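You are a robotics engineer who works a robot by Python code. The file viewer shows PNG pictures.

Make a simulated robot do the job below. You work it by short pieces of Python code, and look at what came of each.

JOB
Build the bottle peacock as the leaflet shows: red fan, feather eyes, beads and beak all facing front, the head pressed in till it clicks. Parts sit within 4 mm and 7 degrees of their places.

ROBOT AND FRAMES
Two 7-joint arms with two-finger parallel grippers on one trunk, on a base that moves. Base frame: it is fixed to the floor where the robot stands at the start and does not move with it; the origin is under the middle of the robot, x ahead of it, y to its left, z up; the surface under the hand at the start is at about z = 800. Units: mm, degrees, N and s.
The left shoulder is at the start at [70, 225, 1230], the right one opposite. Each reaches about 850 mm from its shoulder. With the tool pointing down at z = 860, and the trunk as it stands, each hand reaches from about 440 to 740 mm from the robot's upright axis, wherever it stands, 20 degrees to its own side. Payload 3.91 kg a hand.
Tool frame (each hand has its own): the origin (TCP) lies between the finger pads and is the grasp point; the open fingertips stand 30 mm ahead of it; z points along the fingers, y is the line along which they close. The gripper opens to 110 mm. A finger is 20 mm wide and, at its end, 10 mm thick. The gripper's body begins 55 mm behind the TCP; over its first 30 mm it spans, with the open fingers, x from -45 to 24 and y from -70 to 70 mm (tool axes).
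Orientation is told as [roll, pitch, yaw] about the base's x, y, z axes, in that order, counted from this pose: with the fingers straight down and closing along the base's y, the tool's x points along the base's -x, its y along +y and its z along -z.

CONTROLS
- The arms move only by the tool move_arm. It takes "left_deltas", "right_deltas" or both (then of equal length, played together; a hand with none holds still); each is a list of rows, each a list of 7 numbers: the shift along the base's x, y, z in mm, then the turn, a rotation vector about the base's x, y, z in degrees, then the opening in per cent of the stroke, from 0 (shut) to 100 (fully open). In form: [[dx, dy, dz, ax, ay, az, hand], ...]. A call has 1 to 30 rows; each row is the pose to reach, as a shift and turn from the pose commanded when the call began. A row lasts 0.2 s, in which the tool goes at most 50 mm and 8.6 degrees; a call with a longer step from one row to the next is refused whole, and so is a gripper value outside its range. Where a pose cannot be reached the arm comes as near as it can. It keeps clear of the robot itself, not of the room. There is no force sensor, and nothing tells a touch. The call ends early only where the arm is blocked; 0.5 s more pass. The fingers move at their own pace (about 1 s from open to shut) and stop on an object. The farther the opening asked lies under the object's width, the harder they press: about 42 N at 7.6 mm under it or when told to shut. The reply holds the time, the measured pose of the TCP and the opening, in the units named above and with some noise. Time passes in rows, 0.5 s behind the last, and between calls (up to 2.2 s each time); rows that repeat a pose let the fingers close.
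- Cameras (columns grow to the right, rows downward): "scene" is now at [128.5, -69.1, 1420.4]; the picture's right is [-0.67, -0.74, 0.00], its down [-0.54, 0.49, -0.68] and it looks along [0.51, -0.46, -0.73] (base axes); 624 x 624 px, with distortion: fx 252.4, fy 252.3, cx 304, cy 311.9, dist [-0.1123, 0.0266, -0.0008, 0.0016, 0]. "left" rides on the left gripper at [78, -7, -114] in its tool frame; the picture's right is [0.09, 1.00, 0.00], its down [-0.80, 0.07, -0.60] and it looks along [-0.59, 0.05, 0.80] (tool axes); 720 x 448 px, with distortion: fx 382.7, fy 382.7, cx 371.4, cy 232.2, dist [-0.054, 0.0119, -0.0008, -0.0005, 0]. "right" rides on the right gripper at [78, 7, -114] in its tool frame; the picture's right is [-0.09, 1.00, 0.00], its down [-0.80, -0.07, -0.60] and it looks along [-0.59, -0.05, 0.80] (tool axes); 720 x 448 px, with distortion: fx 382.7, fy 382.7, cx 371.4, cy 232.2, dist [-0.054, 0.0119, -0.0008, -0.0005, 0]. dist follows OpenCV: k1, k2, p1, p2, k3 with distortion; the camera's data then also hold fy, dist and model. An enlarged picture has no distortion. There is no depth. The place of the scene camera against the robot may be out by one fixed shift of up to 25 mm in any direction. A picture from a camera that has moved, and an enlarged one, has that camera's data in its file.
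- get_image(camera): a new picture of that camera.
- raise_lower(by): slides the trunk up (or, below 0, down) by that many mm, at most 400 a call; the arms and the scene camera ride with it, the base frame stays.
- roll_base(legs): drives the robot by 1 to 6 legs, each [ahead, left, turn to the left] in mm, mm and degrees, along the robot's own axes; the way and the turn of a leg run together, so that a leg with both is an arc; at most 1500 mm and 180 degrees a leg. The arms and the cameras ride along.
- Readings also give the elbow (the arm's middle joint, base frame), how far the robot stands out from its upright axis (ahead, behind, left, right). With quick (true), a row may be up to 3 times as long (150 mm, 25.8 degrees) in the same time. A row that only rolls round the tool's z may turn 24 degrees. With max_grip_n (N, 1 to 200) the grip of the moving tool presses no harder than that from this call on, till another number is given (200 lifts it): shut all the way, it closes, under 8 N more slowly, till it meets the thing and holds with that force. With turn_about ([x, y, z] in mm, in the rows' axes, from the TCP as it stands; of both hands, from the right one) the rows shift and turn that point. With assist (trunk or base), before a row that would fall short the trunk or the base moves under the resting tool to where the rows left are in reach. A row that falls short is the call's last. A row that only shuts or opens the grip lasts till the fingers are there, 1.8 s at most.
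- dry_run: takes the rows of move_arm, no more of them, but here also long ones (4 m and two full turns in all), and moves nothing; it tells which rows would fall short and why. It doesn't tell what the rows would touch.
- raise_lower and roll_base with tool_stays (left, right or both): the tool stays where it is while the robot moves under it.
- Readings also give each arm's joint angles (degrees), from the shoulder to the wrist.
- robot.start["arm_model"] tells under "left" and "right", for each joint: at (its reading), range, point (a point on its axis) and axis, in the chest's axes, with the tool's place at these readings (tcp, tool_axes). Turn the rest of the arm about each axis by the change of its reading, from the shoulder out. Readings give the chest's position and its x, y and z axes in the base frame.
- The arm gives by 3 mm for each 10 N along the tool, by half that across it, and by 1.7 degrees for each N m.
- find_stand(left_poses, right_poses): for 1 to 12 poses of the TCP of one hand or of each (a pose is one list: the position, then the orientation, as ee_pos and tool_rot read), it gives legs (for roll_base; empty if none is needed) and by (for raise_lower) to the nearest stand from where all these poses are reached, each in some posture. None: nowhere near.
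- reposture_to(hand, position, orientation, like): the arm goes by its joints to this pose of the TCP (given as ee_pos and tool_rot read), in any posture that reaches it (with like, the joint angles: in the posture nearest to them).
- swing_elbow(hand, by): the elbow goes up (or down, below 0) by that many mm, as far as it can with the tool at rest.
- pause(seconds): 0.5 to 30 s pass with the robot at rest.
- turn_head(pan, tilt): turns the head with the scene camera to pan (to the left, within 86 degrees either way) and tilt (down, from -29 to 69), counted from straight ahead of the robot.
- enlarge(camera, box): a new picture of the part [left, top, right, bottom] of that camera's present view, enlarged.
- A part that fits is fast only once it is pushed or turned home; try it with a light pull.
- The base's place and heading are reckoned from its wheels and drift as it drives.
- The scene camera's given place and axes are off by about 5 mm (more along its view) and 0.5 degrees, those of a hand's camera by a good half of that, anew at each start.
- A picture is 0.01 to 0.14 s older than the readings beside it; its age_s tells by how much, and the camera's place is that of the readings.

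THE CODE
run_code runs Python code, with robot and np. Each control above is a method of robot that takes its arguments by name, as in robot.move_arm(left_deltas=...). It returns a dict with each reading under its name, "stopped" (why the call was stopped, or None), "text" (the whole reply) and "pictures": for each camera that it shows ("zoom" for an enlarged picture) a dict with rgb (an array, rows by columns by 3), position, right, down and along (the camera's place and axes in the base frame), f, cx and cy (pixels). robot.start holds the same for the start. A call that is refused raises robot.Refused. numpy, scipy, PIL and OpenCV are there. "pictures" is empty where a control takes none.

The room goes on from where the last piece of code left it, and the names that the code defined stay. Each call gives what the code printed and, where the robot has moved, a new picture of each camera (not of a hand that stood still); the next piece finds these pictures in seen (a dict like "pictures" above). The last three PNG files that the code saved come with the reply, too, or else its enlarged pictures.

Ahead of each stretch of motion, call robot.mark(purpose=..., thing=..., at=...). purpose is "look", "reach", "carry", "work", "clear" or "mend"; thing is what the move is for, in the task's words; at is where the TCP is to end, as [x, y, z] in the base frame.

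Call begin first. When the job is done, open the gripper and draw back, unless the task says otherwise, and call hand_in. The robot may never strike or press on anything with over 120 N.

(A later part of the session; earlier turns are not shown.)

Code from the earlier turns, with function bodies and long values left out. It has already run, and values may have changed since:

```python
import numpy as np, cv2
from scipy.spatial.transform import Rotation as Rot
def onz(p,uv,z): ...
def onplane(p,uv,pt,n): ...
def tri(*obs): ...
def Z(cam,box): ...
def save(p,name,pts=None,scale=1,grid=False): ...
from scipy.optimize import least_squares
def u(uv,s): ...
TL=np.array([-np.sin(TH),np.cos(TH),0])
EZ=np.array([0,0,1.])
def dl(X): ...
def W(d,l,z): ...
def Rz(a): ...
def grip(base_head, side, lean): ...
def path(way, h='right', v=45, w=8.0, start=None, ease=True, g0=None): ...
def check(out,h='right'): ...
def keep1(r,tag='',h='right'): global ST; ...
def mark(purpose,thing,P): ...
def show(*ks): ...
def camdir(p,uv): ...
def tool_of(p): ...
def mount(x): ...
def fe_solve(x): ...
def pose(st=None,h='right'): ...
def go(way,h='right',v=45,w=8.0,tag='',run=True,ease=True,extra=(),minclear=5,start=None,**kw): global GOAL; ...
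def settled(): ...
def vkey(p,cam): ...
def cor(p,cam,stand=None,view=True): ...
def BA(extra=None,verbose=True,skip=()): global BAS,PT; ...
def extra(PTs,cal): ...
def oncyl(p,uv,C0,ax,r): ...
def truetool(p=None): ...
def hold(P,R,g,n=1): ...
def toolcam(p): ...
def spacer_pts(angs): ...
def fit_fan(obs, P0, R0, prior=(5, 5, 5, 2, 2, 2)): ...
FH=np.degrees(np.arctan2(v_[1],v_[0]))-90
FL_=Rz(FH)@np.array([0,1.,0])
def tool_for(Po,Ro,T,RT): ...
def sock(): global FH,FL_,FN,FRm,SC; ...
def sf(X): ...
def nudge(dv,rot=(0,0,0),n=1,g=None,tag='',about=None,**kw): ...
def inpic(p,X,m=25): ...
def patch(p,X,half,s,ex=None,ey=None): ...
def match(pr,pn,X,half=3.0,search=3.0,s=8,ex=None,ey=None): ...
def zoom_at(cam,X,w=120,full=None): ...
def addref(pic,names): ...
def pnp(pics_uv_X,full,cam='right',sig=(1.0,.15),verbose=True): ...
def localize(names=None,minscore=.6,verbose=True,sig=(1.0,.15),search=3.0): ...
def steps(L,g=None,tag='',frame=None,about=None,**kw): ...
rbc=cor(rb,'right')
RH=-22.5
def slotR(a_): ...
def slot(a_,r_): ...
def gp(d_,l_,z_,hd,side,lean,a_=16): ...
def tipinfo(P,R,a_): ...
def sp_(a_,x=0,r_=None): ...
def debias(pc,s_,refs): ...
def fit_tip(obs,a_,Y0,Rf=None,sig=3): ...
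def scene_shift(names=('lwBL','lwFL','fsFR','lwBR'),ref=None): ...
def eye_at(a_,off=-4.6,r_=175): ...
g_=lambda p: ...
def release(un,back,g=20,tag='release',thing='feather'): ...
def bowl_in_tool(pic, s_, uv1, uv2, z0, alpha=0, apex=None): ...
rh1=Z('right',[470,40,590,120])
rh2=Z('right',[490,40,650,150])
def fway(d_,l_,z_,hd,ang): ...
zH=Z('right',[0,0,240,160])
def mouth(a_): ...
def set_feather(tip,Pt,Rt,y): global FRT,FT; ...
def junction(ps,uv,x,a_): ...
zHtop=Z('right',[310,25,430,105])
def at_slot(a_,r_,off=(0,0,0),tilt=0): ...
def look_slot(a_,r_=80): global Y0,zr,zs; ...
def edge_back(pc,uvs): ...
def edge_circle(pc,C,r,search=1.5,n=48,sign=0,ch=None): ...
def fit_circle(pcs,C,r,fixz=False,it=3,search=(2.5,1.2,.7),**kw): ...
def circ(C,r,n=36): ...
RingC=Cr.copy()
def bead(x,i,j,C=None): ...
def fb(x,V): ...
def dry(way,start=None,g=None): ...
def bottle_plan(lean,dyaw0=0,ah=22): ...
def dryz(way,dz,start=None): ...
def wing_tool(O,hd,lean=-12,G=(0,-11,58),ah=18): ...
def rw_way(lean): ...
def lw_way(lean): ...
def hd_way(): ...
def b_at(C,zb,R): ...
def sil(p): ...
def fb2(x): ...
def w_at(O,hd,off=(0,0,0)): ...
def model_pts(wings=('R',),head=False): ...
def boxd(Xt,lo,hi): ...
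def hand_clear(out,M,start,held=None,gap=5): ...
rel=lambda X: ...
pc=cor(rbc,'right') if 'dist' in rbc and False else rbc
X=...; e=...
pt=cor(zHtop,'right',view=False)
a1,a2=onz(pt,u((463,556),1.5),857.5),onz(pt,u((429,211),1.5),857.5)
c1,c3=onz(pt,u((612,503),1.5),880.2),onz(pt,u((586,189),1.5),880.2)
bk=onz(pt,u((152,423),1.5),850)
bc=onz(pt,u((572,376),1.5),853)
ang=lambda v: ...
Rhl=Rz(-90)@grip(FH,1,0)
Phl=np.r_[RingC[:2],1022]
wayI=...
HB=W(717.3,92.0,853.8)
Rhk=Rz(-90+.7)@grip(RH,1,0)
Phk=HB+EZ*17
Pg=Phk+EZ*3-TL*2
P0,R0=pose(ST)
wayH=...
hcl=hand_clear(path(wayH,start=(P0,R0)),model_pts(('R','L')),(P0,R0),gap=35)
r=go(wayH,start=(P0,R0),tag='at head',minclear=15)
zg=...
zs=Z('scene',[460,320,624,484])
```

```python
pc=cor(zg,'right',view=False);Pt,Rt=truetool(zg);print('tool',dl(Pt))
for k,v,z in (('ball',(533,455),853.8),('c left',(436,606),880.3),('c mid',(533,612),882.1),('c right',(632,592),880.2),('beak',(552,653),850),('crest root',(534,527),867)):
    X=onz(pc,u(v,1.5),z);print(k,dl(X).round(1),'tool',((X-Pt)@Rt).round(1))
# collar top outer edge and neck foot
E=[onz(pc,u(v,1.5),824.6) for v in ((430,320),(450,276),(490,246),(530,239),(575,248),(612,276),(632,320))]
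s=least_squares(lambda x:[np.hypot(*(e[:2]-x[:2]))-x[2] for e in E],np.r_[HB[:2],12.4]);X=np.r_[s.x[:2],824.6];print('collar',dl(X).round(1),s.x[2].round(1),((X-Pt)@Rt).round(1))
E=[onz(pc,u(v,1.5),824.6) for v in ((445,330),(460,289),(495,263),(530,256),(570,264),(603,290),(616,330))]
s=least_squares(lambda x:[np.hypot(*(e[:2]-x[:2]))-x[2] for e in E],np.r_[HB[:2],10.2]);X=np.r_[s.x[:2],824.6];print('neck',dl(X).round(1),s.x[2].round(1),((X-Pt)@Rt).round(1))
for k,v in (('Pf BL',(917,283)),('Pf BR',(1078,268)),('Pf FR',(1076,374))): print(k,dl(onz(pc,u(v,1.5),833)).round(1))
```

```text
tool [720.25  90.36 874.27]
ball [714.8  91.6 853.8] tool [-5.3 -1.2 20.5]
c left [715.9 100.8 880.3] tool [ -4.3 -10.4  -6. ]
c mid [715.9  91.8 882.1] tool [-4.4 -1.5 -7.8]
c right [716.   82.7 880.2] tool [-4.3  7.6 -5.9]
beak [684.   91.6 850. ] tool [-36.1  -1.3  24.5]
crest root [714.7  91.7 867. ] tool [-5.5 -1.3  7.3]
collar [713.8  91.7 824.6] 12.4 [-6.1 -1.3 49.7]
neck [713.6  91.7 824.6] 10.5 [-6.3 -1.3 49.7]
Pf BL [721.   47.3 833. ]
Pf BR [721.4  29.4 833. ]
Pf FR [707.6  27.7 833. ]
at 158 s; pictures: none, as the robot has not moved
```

```python
D=Rt@np.array([-5.7,-1.3,2.5]);mark('reach','head',pose(ST)[0]+D)
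r=steps([(*D,0,0,0,36),(*D,0,0,0,0)],frame=np.eye(3),tag='grip head',max_grip_n=45)
rHk2=robot.get_image(camera='right')['pictures']['right']
zg2=Z('right',[280,90,480,260]);save(zg2,'a.png',scale=1.5)
```

```text
grip head stopped: None t 158.8 dl [713.36  90.26 872.2 ] [-0.1, -0.4, 157.7] gap 26.8 q [-59.9, 139.4, 25.9, 102.5, -43.4, 13.7, 2.1] elbow [ 633. -110. 1334.] chest z 1232.0
   asked [-4.8   3.38 -2.46] [0. 0. 0.] read [-5.1  3.3 -1.2] [ 0.13  0.05 -0.1 ] dq [-0.2  0.   0.2  0.8  0.1 -0.6  0.7]
at 159 s; pictures: scene, right, a.png
```

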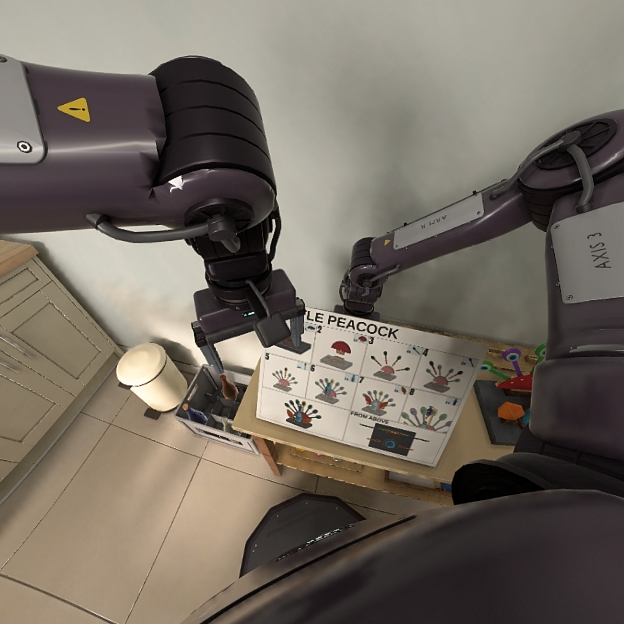

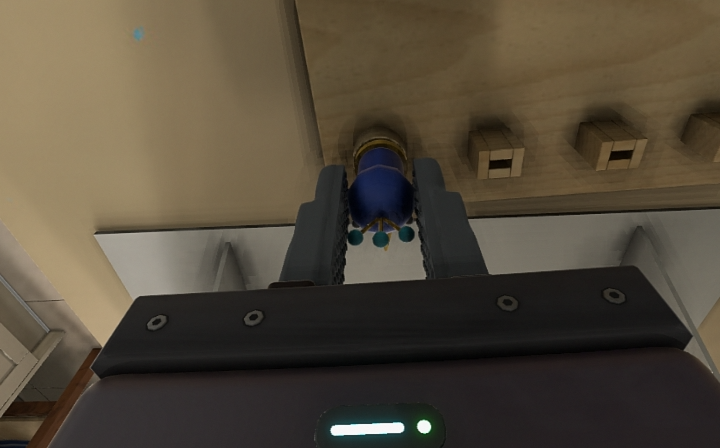

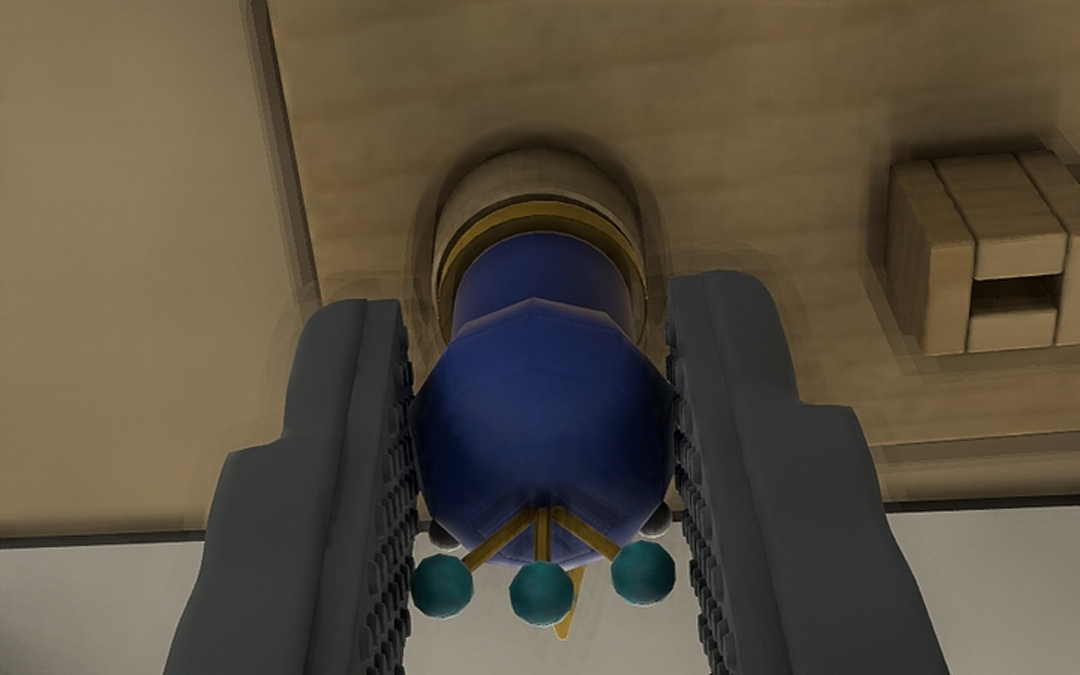

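```python
P0,R0=pose(ST)
HT_=np.array([0,0,17.5]);PLUG=HT_+np.array([0,0,44.8])
BTOP=np.r_[RingC[:2],973.0]
def h_at(z,off=(0,0,0)): return (np.r_[RingC[:2],z]+np.array(off,float)-Rhl@PLUG,Rhl,0)
wayI=[(P0+EZ*60,R0,0),(W(716,50,1000),R0,0),(W(712,-125,1072),Rhk,0),(W(662,-212,1092),Rhl,0),(W(603,-295,1078),Rhl,0),h_at(1003,FL_*8),h_at(993),h_at(982)]
heldH=np.array([PLUG+[x,y,0] for x,y in((8,0),(-8,0),(0,8),(0,-8))]+[HT_+[x,y,32] for x,y in((13,0),(-13,0),(0,13),(0,-13))]+[HT_+[-31,0,4]])
out=path(wayI,start=(P0,R0));M=model_pts(('R','L'))
hcl=hand_clear(out[:-3],M,(P0,R0),heldH,gap=28);print(hcl,hand_clear(out[-3:]+[h_at(950)],M[:175],out[-4][:2],heldH,gap=28))
for P,R,g in out: print(dl(P).round(0),'plug',sf(P+R@PLUG).round(0))
go(wayI+[h_at(948)],start=(P0,R0),run=False)
for ex in (15,30): print('margin',ex,dryz(wayI[:5]+[h_at(1003+ex,FL_*8),h_at(982+ex)],0))
```

```text
{'fingers': (33, 10), 'body': (94, 11), 'cam': (135, 11), 'wrist': (145, 11), 'held': (23, 10)} {'fingers': (52, 0), 'body': (54, 3), 'cam': (52, 3), 'wrist': (78, 3), 'held': (50, 0)}
[713.  90. 897.] plug [ 91. 445. -11.]
[714.  85. 940.] plug [ 90. 440.  33.]
[715.  63. 979.] plug [ 89. 417.  71.]
[ 716.   31. 1008.] plug [ 85. 386. 100.]
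[ 715.  -10. 1025.] plug [ 79. 345. 117.]
[ 714.  -52. 1042.] plug [ 72. 304. 134.]
[ 713.  -93. 1059.] plug [ 66. 263. 151.]
[ 707. -134. 1074.] plug [ 55. 223. 166.]
[ 685. -172. 1083.] plug [ 28. 188. 175.]
[ 663. -210. 1092.] plug [  2. 153. 184.]
[ 638. -246. 1086.] plug [-29. 121. 178.]
[ 612. -283. 1080.] plug [-59.  88. 172.]
[ 603. -324. 1073.] plug [-73.  48. 165.]
[ 604. -367. 1062.] plug [-78.   6. 155.]
[ 605. -373. 1044.] plug [-78.   0. 137.]
16 rows ({'back': (53, 3), 'side': (226, 15), 'leaf': (34, 0), 'table': (62, 0)}, array([ 55., 142., -79., 112., -68.,  20., -83.]), 0.0)
margin 15 every row is in reach
margin 30 every row is in reach
at 159 s; pictures: scene
```

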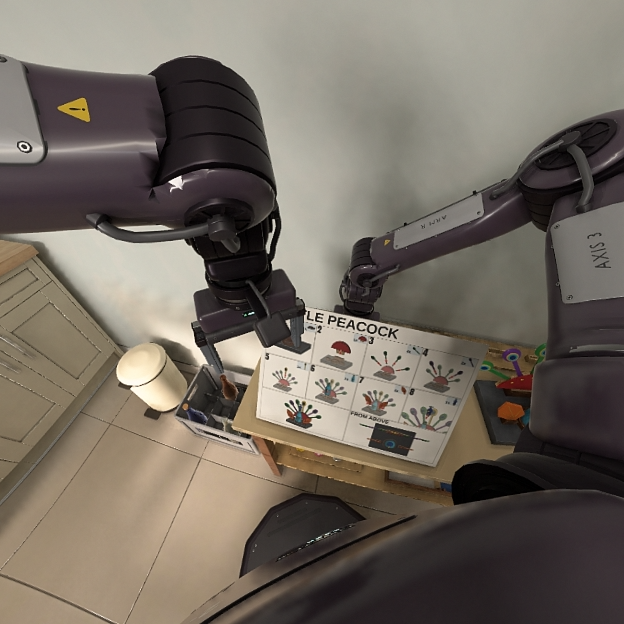

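```python
mark('carry','head',wayI[-1][0])
r=go(wayI,start=(P0,R0),tag='head to bottle',minclear=15)
if r:
    rHi=robot.get_image(camera='right')['pictures']['right']
    zr=Z('right',[280,90,480,260]);save(zr,'a.png',scale=1.5)
    zr_b=Z('right',[250,0,510,162]);save(zr_b,'b.png',scale=2)
    zs=zoom_at('scene',BTOP+EZ*10,w=60);save(zs,'c.png',scale=1.5)
```

```text
15 rows ({'back': (53, 3), 'side': (231, 14), 'leaf': (35, 0), 'table': (63, 0)}, array([ 53., 144., -74., 112., -72.,  24., -84.]), 0.0)
head to bottle stopped: None t 162.3 dl [ 604.86 -372.16 1046.  ] [-0.1, 0.2, 165.1] gap 26.8 q [52.7, 146.0, -73.6, 113.1, -70.9, 25.0, -84.0] elbow [ 315. -352. 1380.] chest z 1232.1
   miss [0.36 0.36 1.7 ] [ 0.13 -0.19  0.01]
at 162 s; pictures: scene, right, a.png, b.png, c.png
```

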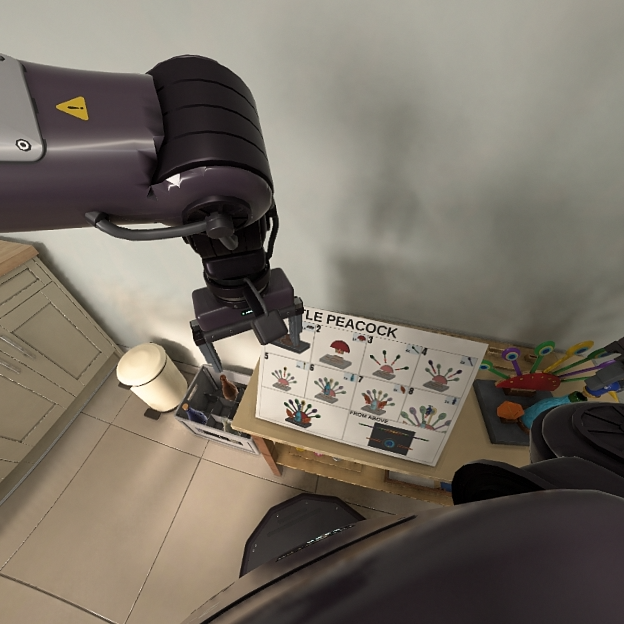

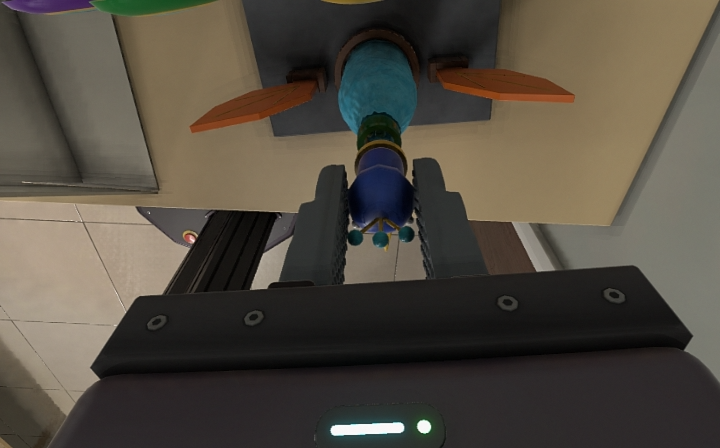

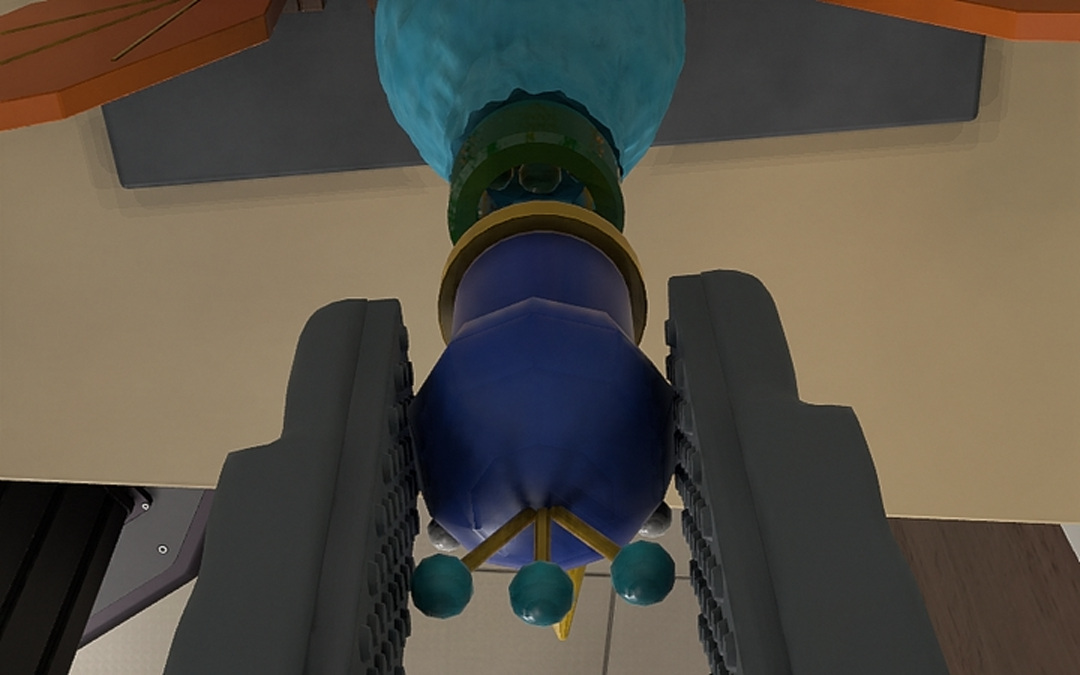

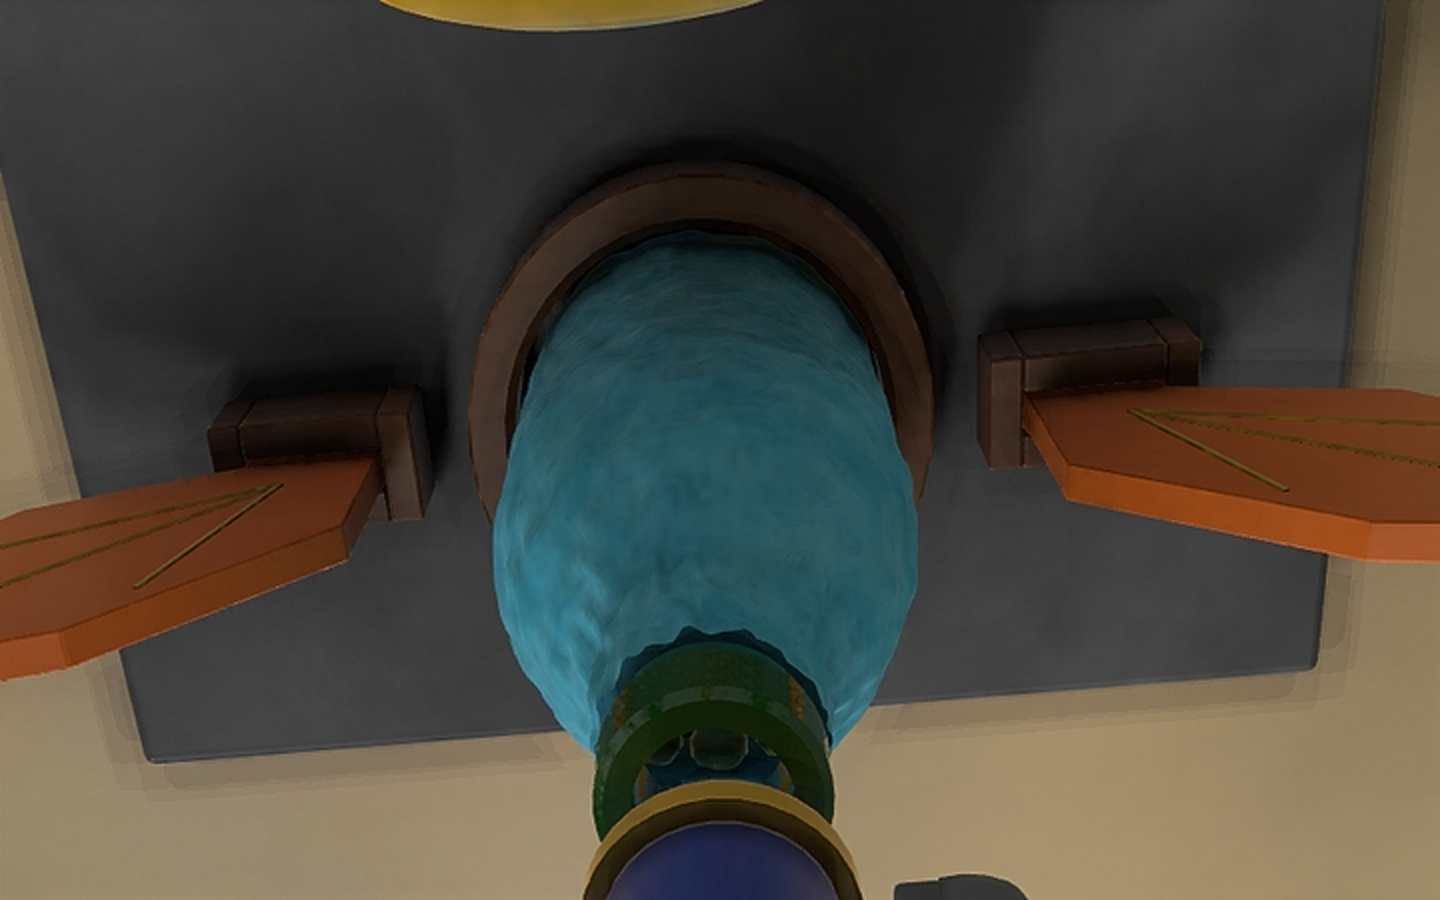

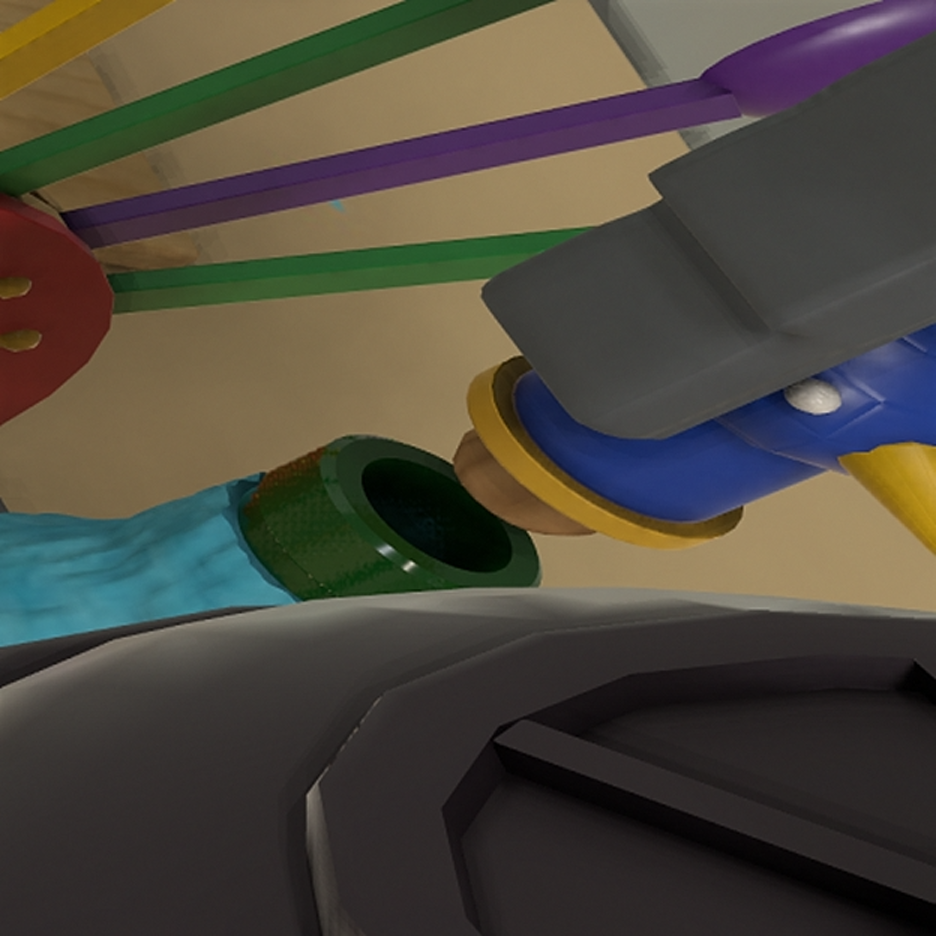

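```python
zq=Z('right',[335,105,425,185]);save(zq,'a.png',scale=1.5)
zs2=zoom_at('scene',BTOP+EZ*11,w=30);save(zs2,'b.png',scale=1.5)
A6={'lwBL':(208,432),'lwBR':(407,413),'lwFR':(423,518),'rwBL':(991,361),'rwBR':(1201,339),'rwFL':(991,467),'pFR':(1316,666)}
pnp([(zr_b,u(v,2),PT[k]) for k,v in A6.items()],zr_b,sig=(2,.15))
print(vkey(zq,'right'),vkey(zr_b,'right'),vkey(zr,'right'));print(dl(truetool(zr_b)[0]))
```

```text
pnp [-2.1   0.04 -0.53] [ 0.04 -0.02 -0.21] res(mrad) [0.08 0.52 0.27 0.61 0.64 0.66 0.91]
('right', np.float64(489.7), np.float64(-603.1), np.float64(1160.0)) ('right', np.float64(489.7), np.float64(-603.1), np.float64(1160.0)) ('right', np.float64(489.7), np.float64(-603.1), np.float64(1160.0))
[ 603.91 -373.11 1044.93]
at 162 s; pictures: a.png, b.png
```

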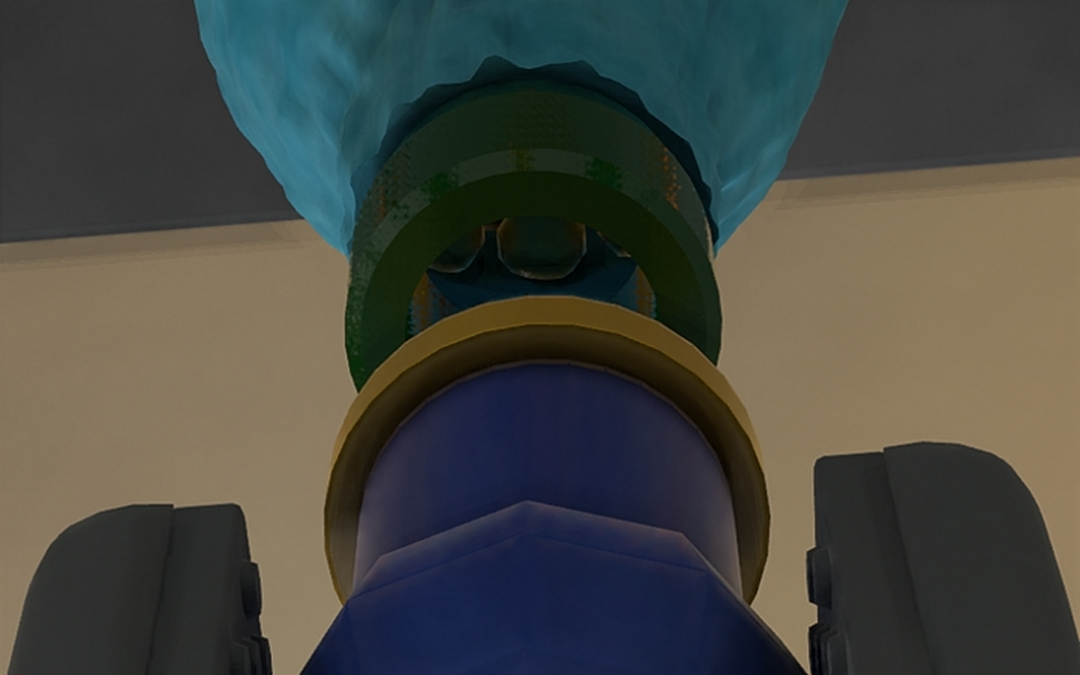

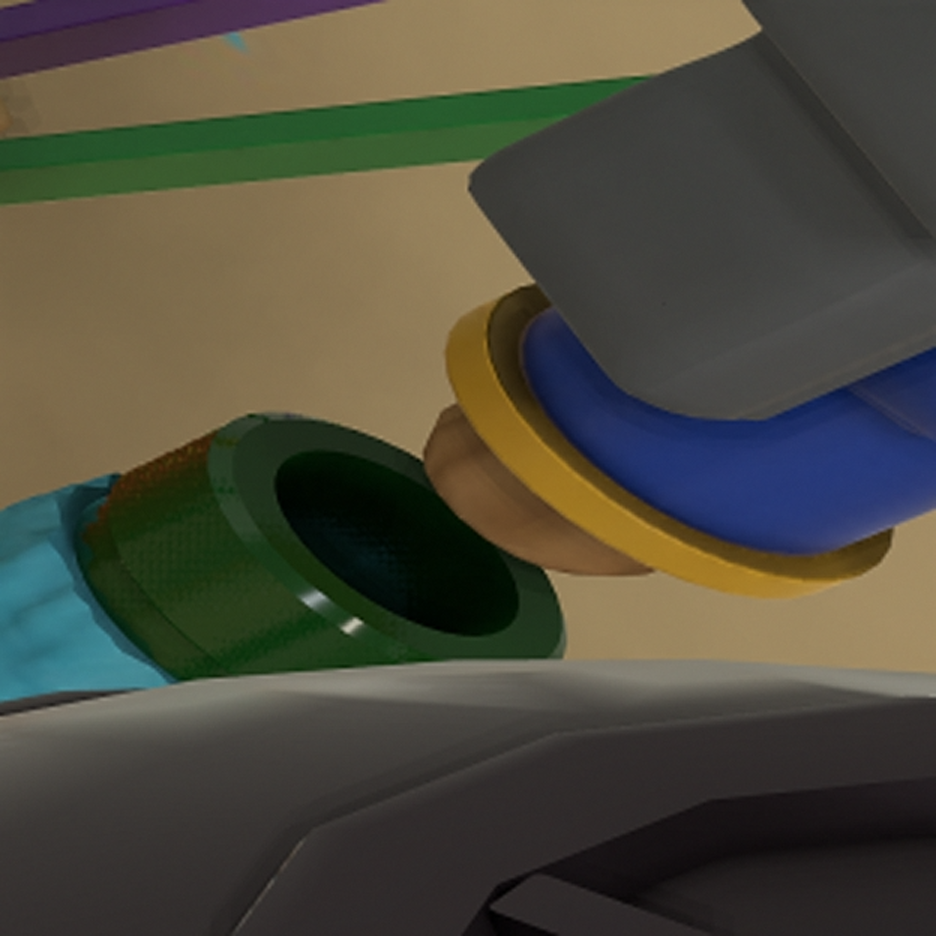

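```python
def cfit(pc,pts,z,r=None):
    E=np.array([onz(pc,u(v,1.5),z) for v in pts])
    s=least_squares(lambda x:np.r_[np.hypot(*(E[:,:2]-x[:2]).T)-x[2],0 if r is None else (x[2]-r)*3],np.r_[E[:,:2].mean(0)*.3+RingC[:2]*.7,r or 10]);return np.r_[s.x[:2],z],s.x[2],np.abs(s.fun).max()
pq=cor(zq,'right');ps=cor(zs2,'scene')
Mh=[(407,322),(415,290),(428,266),(458,236),(497,219),(535,215),(580,221),(612,240),(638,266),(654,297)]
Mh2=[(362,320),(385,250),(440,198),(530,171),(620,195),(680,250),(705,320)]
Ch=[(328,520),(345,450),(385,392),(450,344),(540,324),(630,343),(700,392),(745,450),(767,515)]
Nh=[(358,520),(372,465),(415,408),(470,374),(545,361),(620,375),(680,412),(720,462),(736,520)]
Ms=[(275,485),(290,457),(320,451),(380,469),(300,545),(360,596),(430,629),(475,635),(510,622),(519,598)]
Cs_=[(488,330),(497,300),(500,380),(560,462),(640,524),(720,561),(800,579),(860,571),(890,545)]
Cb_=[(445,355),(455,322),(460,410),(520,480),(600,540),(680,579),(760,597)]
rel=lambda X:((X-BTOP)@FRm).round(2)
mh=cfit(pq,Mh,973,7.9);mh2=cfit(pq,Mh2,973);ms=cfit(ps,Ms,973,7.9)
print('mouth hand',rel(mh[0]),mh[1:],rel(mh2[0]),mh2[1:],'scene',rel(ms[0]),ms[1:])
for z in (995,996,997,998,999,1000):
    ch=cfit(pq,Ch,z);nh=cfit(pq,Nh,z);cs=cfit(ps,Cs_,z)
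    print(z,'hand',((ch[0]-mh[0])@FRm).round(2)[:2],round(ch[1],2),((nh[0]-mh[0])@FRm).round(2)[:2],'scene',((cs[0]-ms[0])@FRm).round(2)[:2],round(cs[1],2))
Pt,Rt=truetool(zq);print('tool',rel(Pt),'tilt',np.degrees(Rot.from_matrix(Rt@Rhl.T).as_rotvec())@FRm)
pz=cor(zr,'right')
for k,v,h in (('c left',(442,586),26.5),('c mid',(541,593),28.3),('c right',(643,573),26.4),('beak',(563,639),-3.8),('root',(543,506),13.2)): print(k,((onz(pz,u(v,1.5),997.5+29.4+h)-mh[0])@FRm).round(2))
```

```text
mouth hand [-1.31 -0.46  0.  ] (np.float64(7.896686310116505), np.float64(0.07718846242502408)) [-1.51 -0.44  0.  ] (np.float64(10.706422435163653), np.float64(0.07704389637123477)) scene [-0.39 -0.96  0.  ] (np.float64(7.916439757922115), np.float64(0.27386538300481256))
995 hand [-2.54 -0.24] 12.42 [-2.93 -0.28] scene [ 1.05 -4.32] 12.5
996 hand [-2.04 -0.26] 12.35 [-2.43 -0.3 ] scene [ 0.48 -3.08] 12.47
997 hand [-1.55 -0.28] 12.27 [-1.93 -0.32] scene [-0.09 -1.83] 12.44
998 hand [-1.05 -0.3 ] 12.2 [-1.43 -0.34] scene [-0.65 -0.58] 12.41
999 hand [-0.56 -0.33] 12.12 [-0.93 -0.36] scene [-1.22  0.67] 12.38
1000 hand [-0.06 -0.35] 12.05 [-0.43 -0.39] scene [-1.79  1.91] 12.35
tool [-0.67 -0.51 71.93] tilt [ 0.1  -0.33  0.04]
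c left [ 0.38  9.27 80.4 ]
c mid [ 0.22  0.45 82.2 ]
c right [ 0.26 -8.64 80.3 ]
beak [-30.89  -0.29  50.1 ]
root [-0.68  0.12 67.1 ]
at 162 s; pictures: none, as the robot has not moved
```

```python
mark('work','head',pose(ST)[0]+FRm@np.array([1.0,.5,-22]))
r=steps([(1.0,.5,-5),(1.0,.5,-14)],tag='plug in mouth')
zq=Z('right',[335,105,425,185]);save(zq,'a.png',scale=1.5)
zs2=zoom_at('scene',BTOP+EZ*6,w=30);save(zs2,'b.png',scale=1.5)
```

```text
plug in mouth stopped: None t 163.0 dl [ 604.94 -372.88 1032.2 ] [0.0, 0.2, 165.1] gap 26.8 q [53.3, 144.9, -75.6, 113.5, -69.3, 23.2, -83.2] elbow [ 319. -355. 1376.] chest z 1230.4
   asked [  1.    0.5 -14. ] [0. 0. 0.] read [ -0.01  -0.73 -13.8 ] [-0.1 -0.  -0. ] dq [ 0.6 -1.1 -2.   0.4  1.6 -1.8  0.8]
at 163 s; pictures: scene, right, a.png, b.png
```

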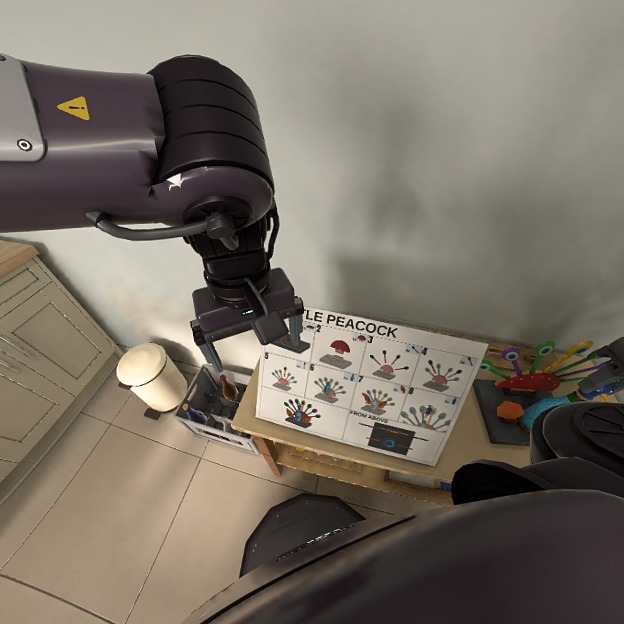

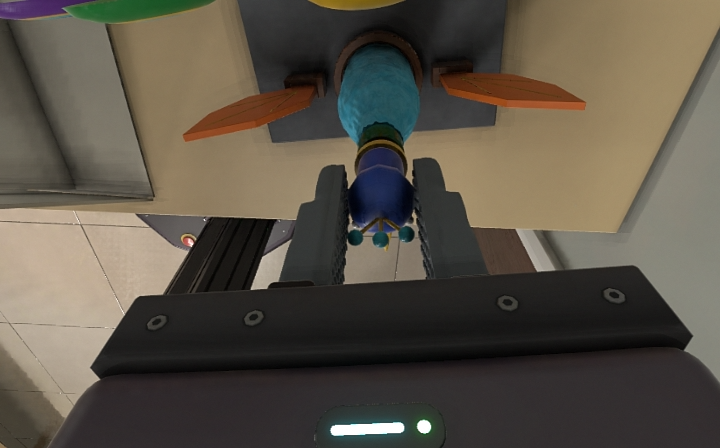

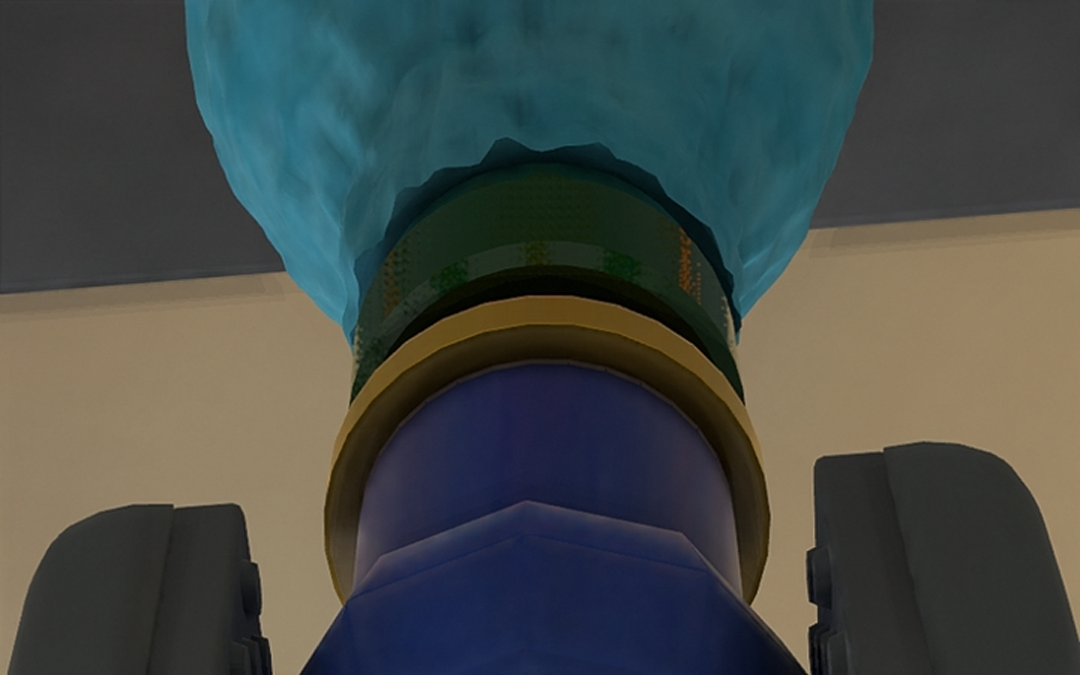

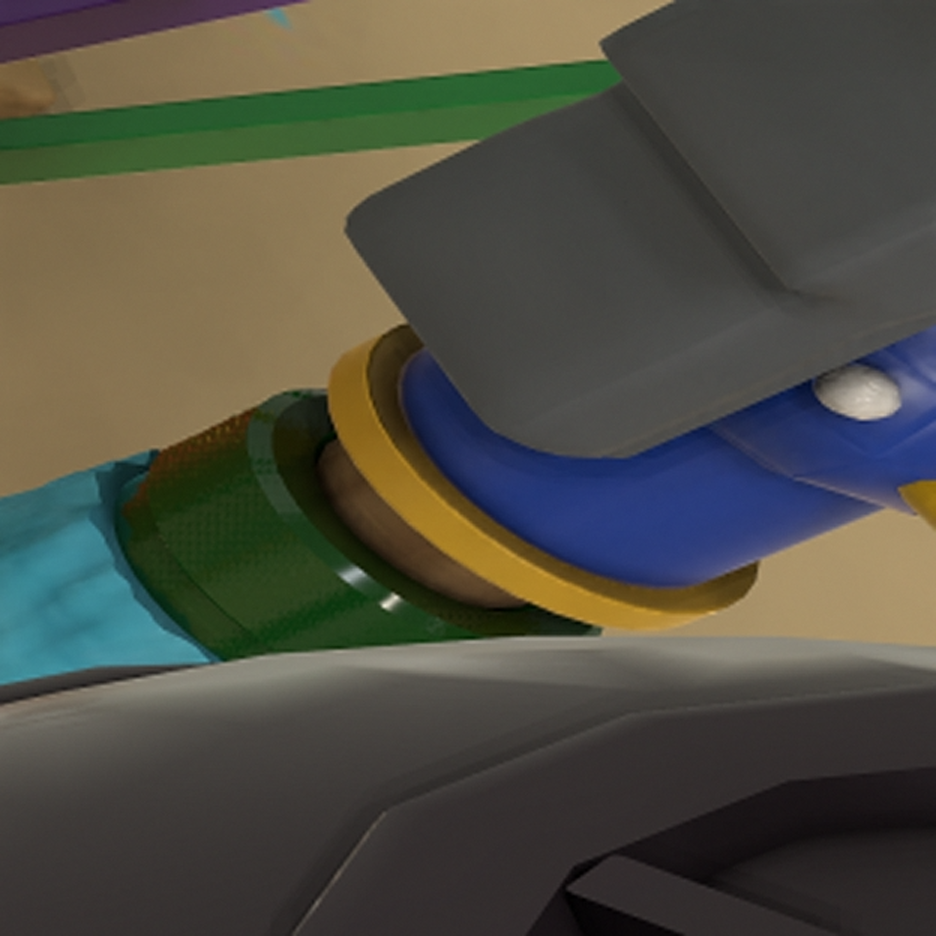

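```python
zstart=pose(ST)[0][2];zt0=truetool(zq)[0][2]
r=steps([(0.2,.2,-5),(.2,.2,-10),(.2,.2,-14),(.2,.2,-18)],tag='press head')
zq_p=Z('right',[335,105,425,185]);save(zq_p,'a.png',scale=1.5)
zs_p=zoom_at('scene',BTOP+EZ*3,w=30);save(zs_p,'b.png',scale=1.5)
zh_p=Z('right',[280,90,480,260]);save(zh_p,'c.png',scale=1.5)
print('descent by camera',truetool(zq_p)[0][2]-zt0)
```

```text
press head stopped: None t 164.0 dl [ 605.14 -372.58 1024.  ] [0.2, 0.4, 165.1] gap 26.8 q [53.4, 143.8, -77.2, 112.9, -68.1, 22.1, -82.9] elbow [ 324. -355. 1373.] chest z 1231.5
   asked [  0.2   0.2 -18. ] [0. 0. 0.] read [ 0.24  0.27 -8.2 ] [-0.2 -0.2 -0. ] dq [ 0.1 -1.1 -1.6 -0.6  1.2 -1.1  0.3]
descent by camera -9.365906262883868
at 164 s; pictures: scene, right, a.png, b.png, c.png
```

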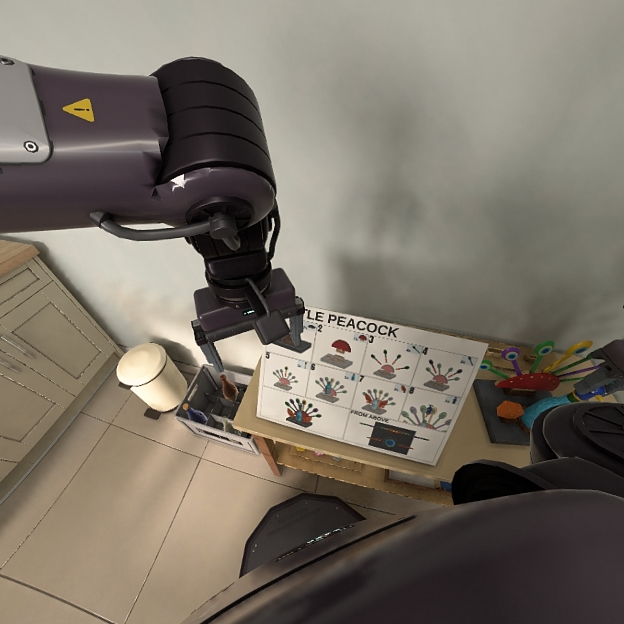

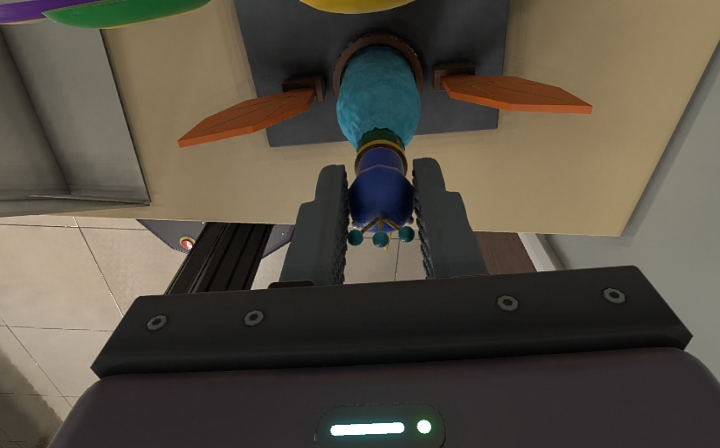

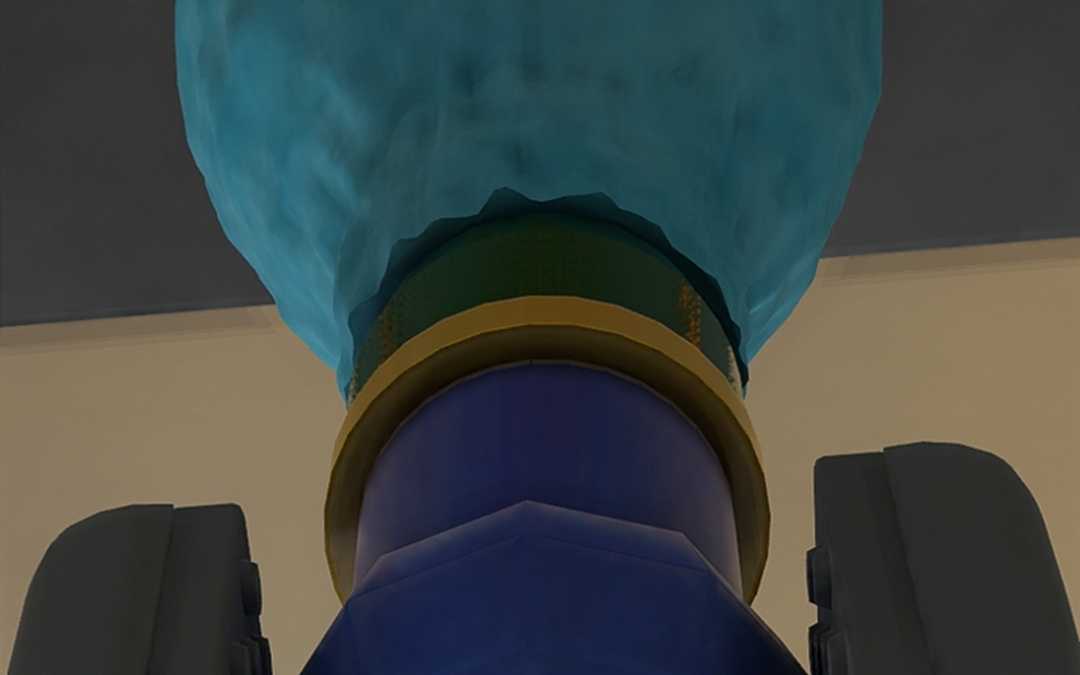

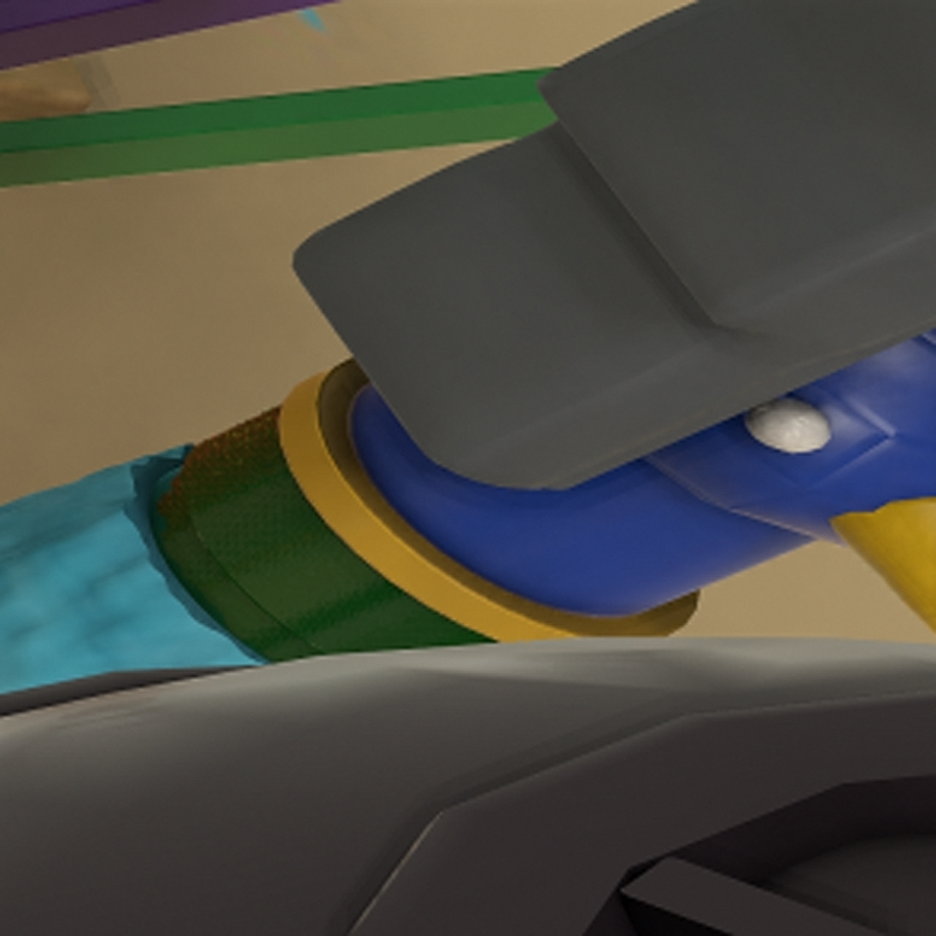

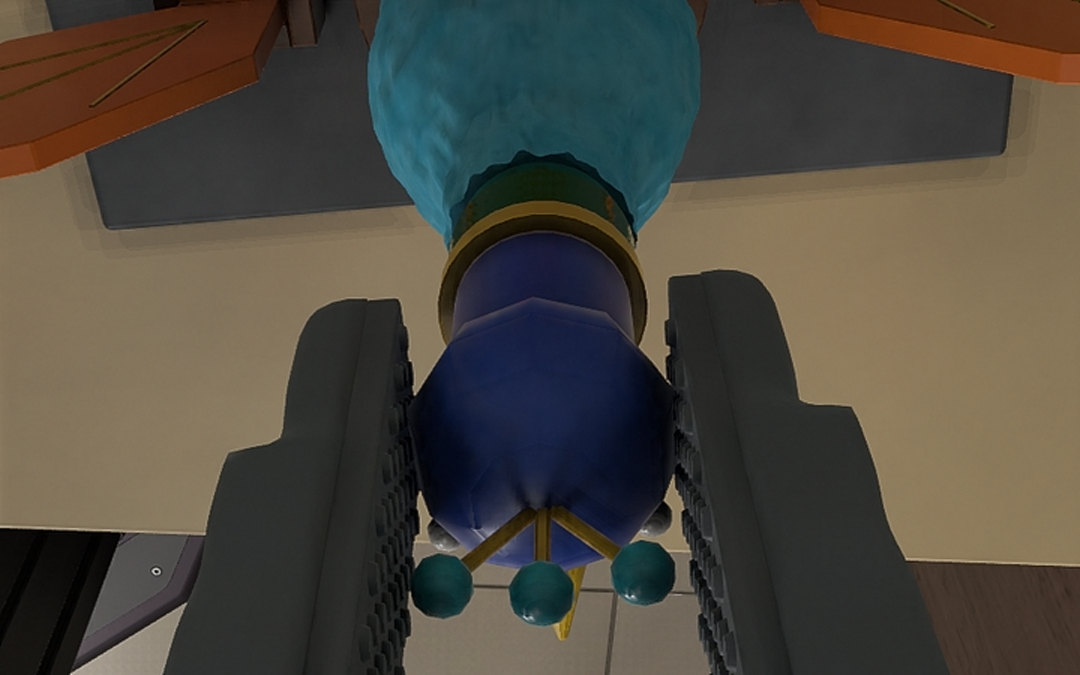

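```python
zb_p=Z('right',[250,0,510,162])
mark('work','head',pose(ST)[0]+EZ*5)
r=steps([(0,0,8),(0,0,15)],tag='light pull')
zq_l=Z('right',[335,105,425,185]);save(zq_l,'a.png',scale=1.5)
zs_l=Z('scene',[500,360,610,450]);save(zs_l,'b.png',scale=1.5)
zb_l=Z('right',[250,0,510,162]);save(zb_l,'c.png',scale=1.5)
print('rise by camera',truetool(zq_l)[0][2]-truetool(zq_p)[0][2])
```

```text
light pull stopped: None t 164.9 dl [ 605.36 -370.76 1026.2 ] [0.1, 0.1, 165.2] gap 26.8 q [53.1, 144.6, -76.3, 113.7, -68.6, 22.8, -82.9] elbow [ 321. -355. 1374.] chest z 1230.1
   asked [ 0.  0. 15.] [0. 0. 0.] read [0.46 1.78 2.2 ] [0.1 0.3 0.1] dq [-0.3  0.8  0.9  0.8 -0.5  0.7  0. ]
rise by camera 4.4414898029539245
at 165 s; pictures: scene, right, a.png, b.png, c.png
```

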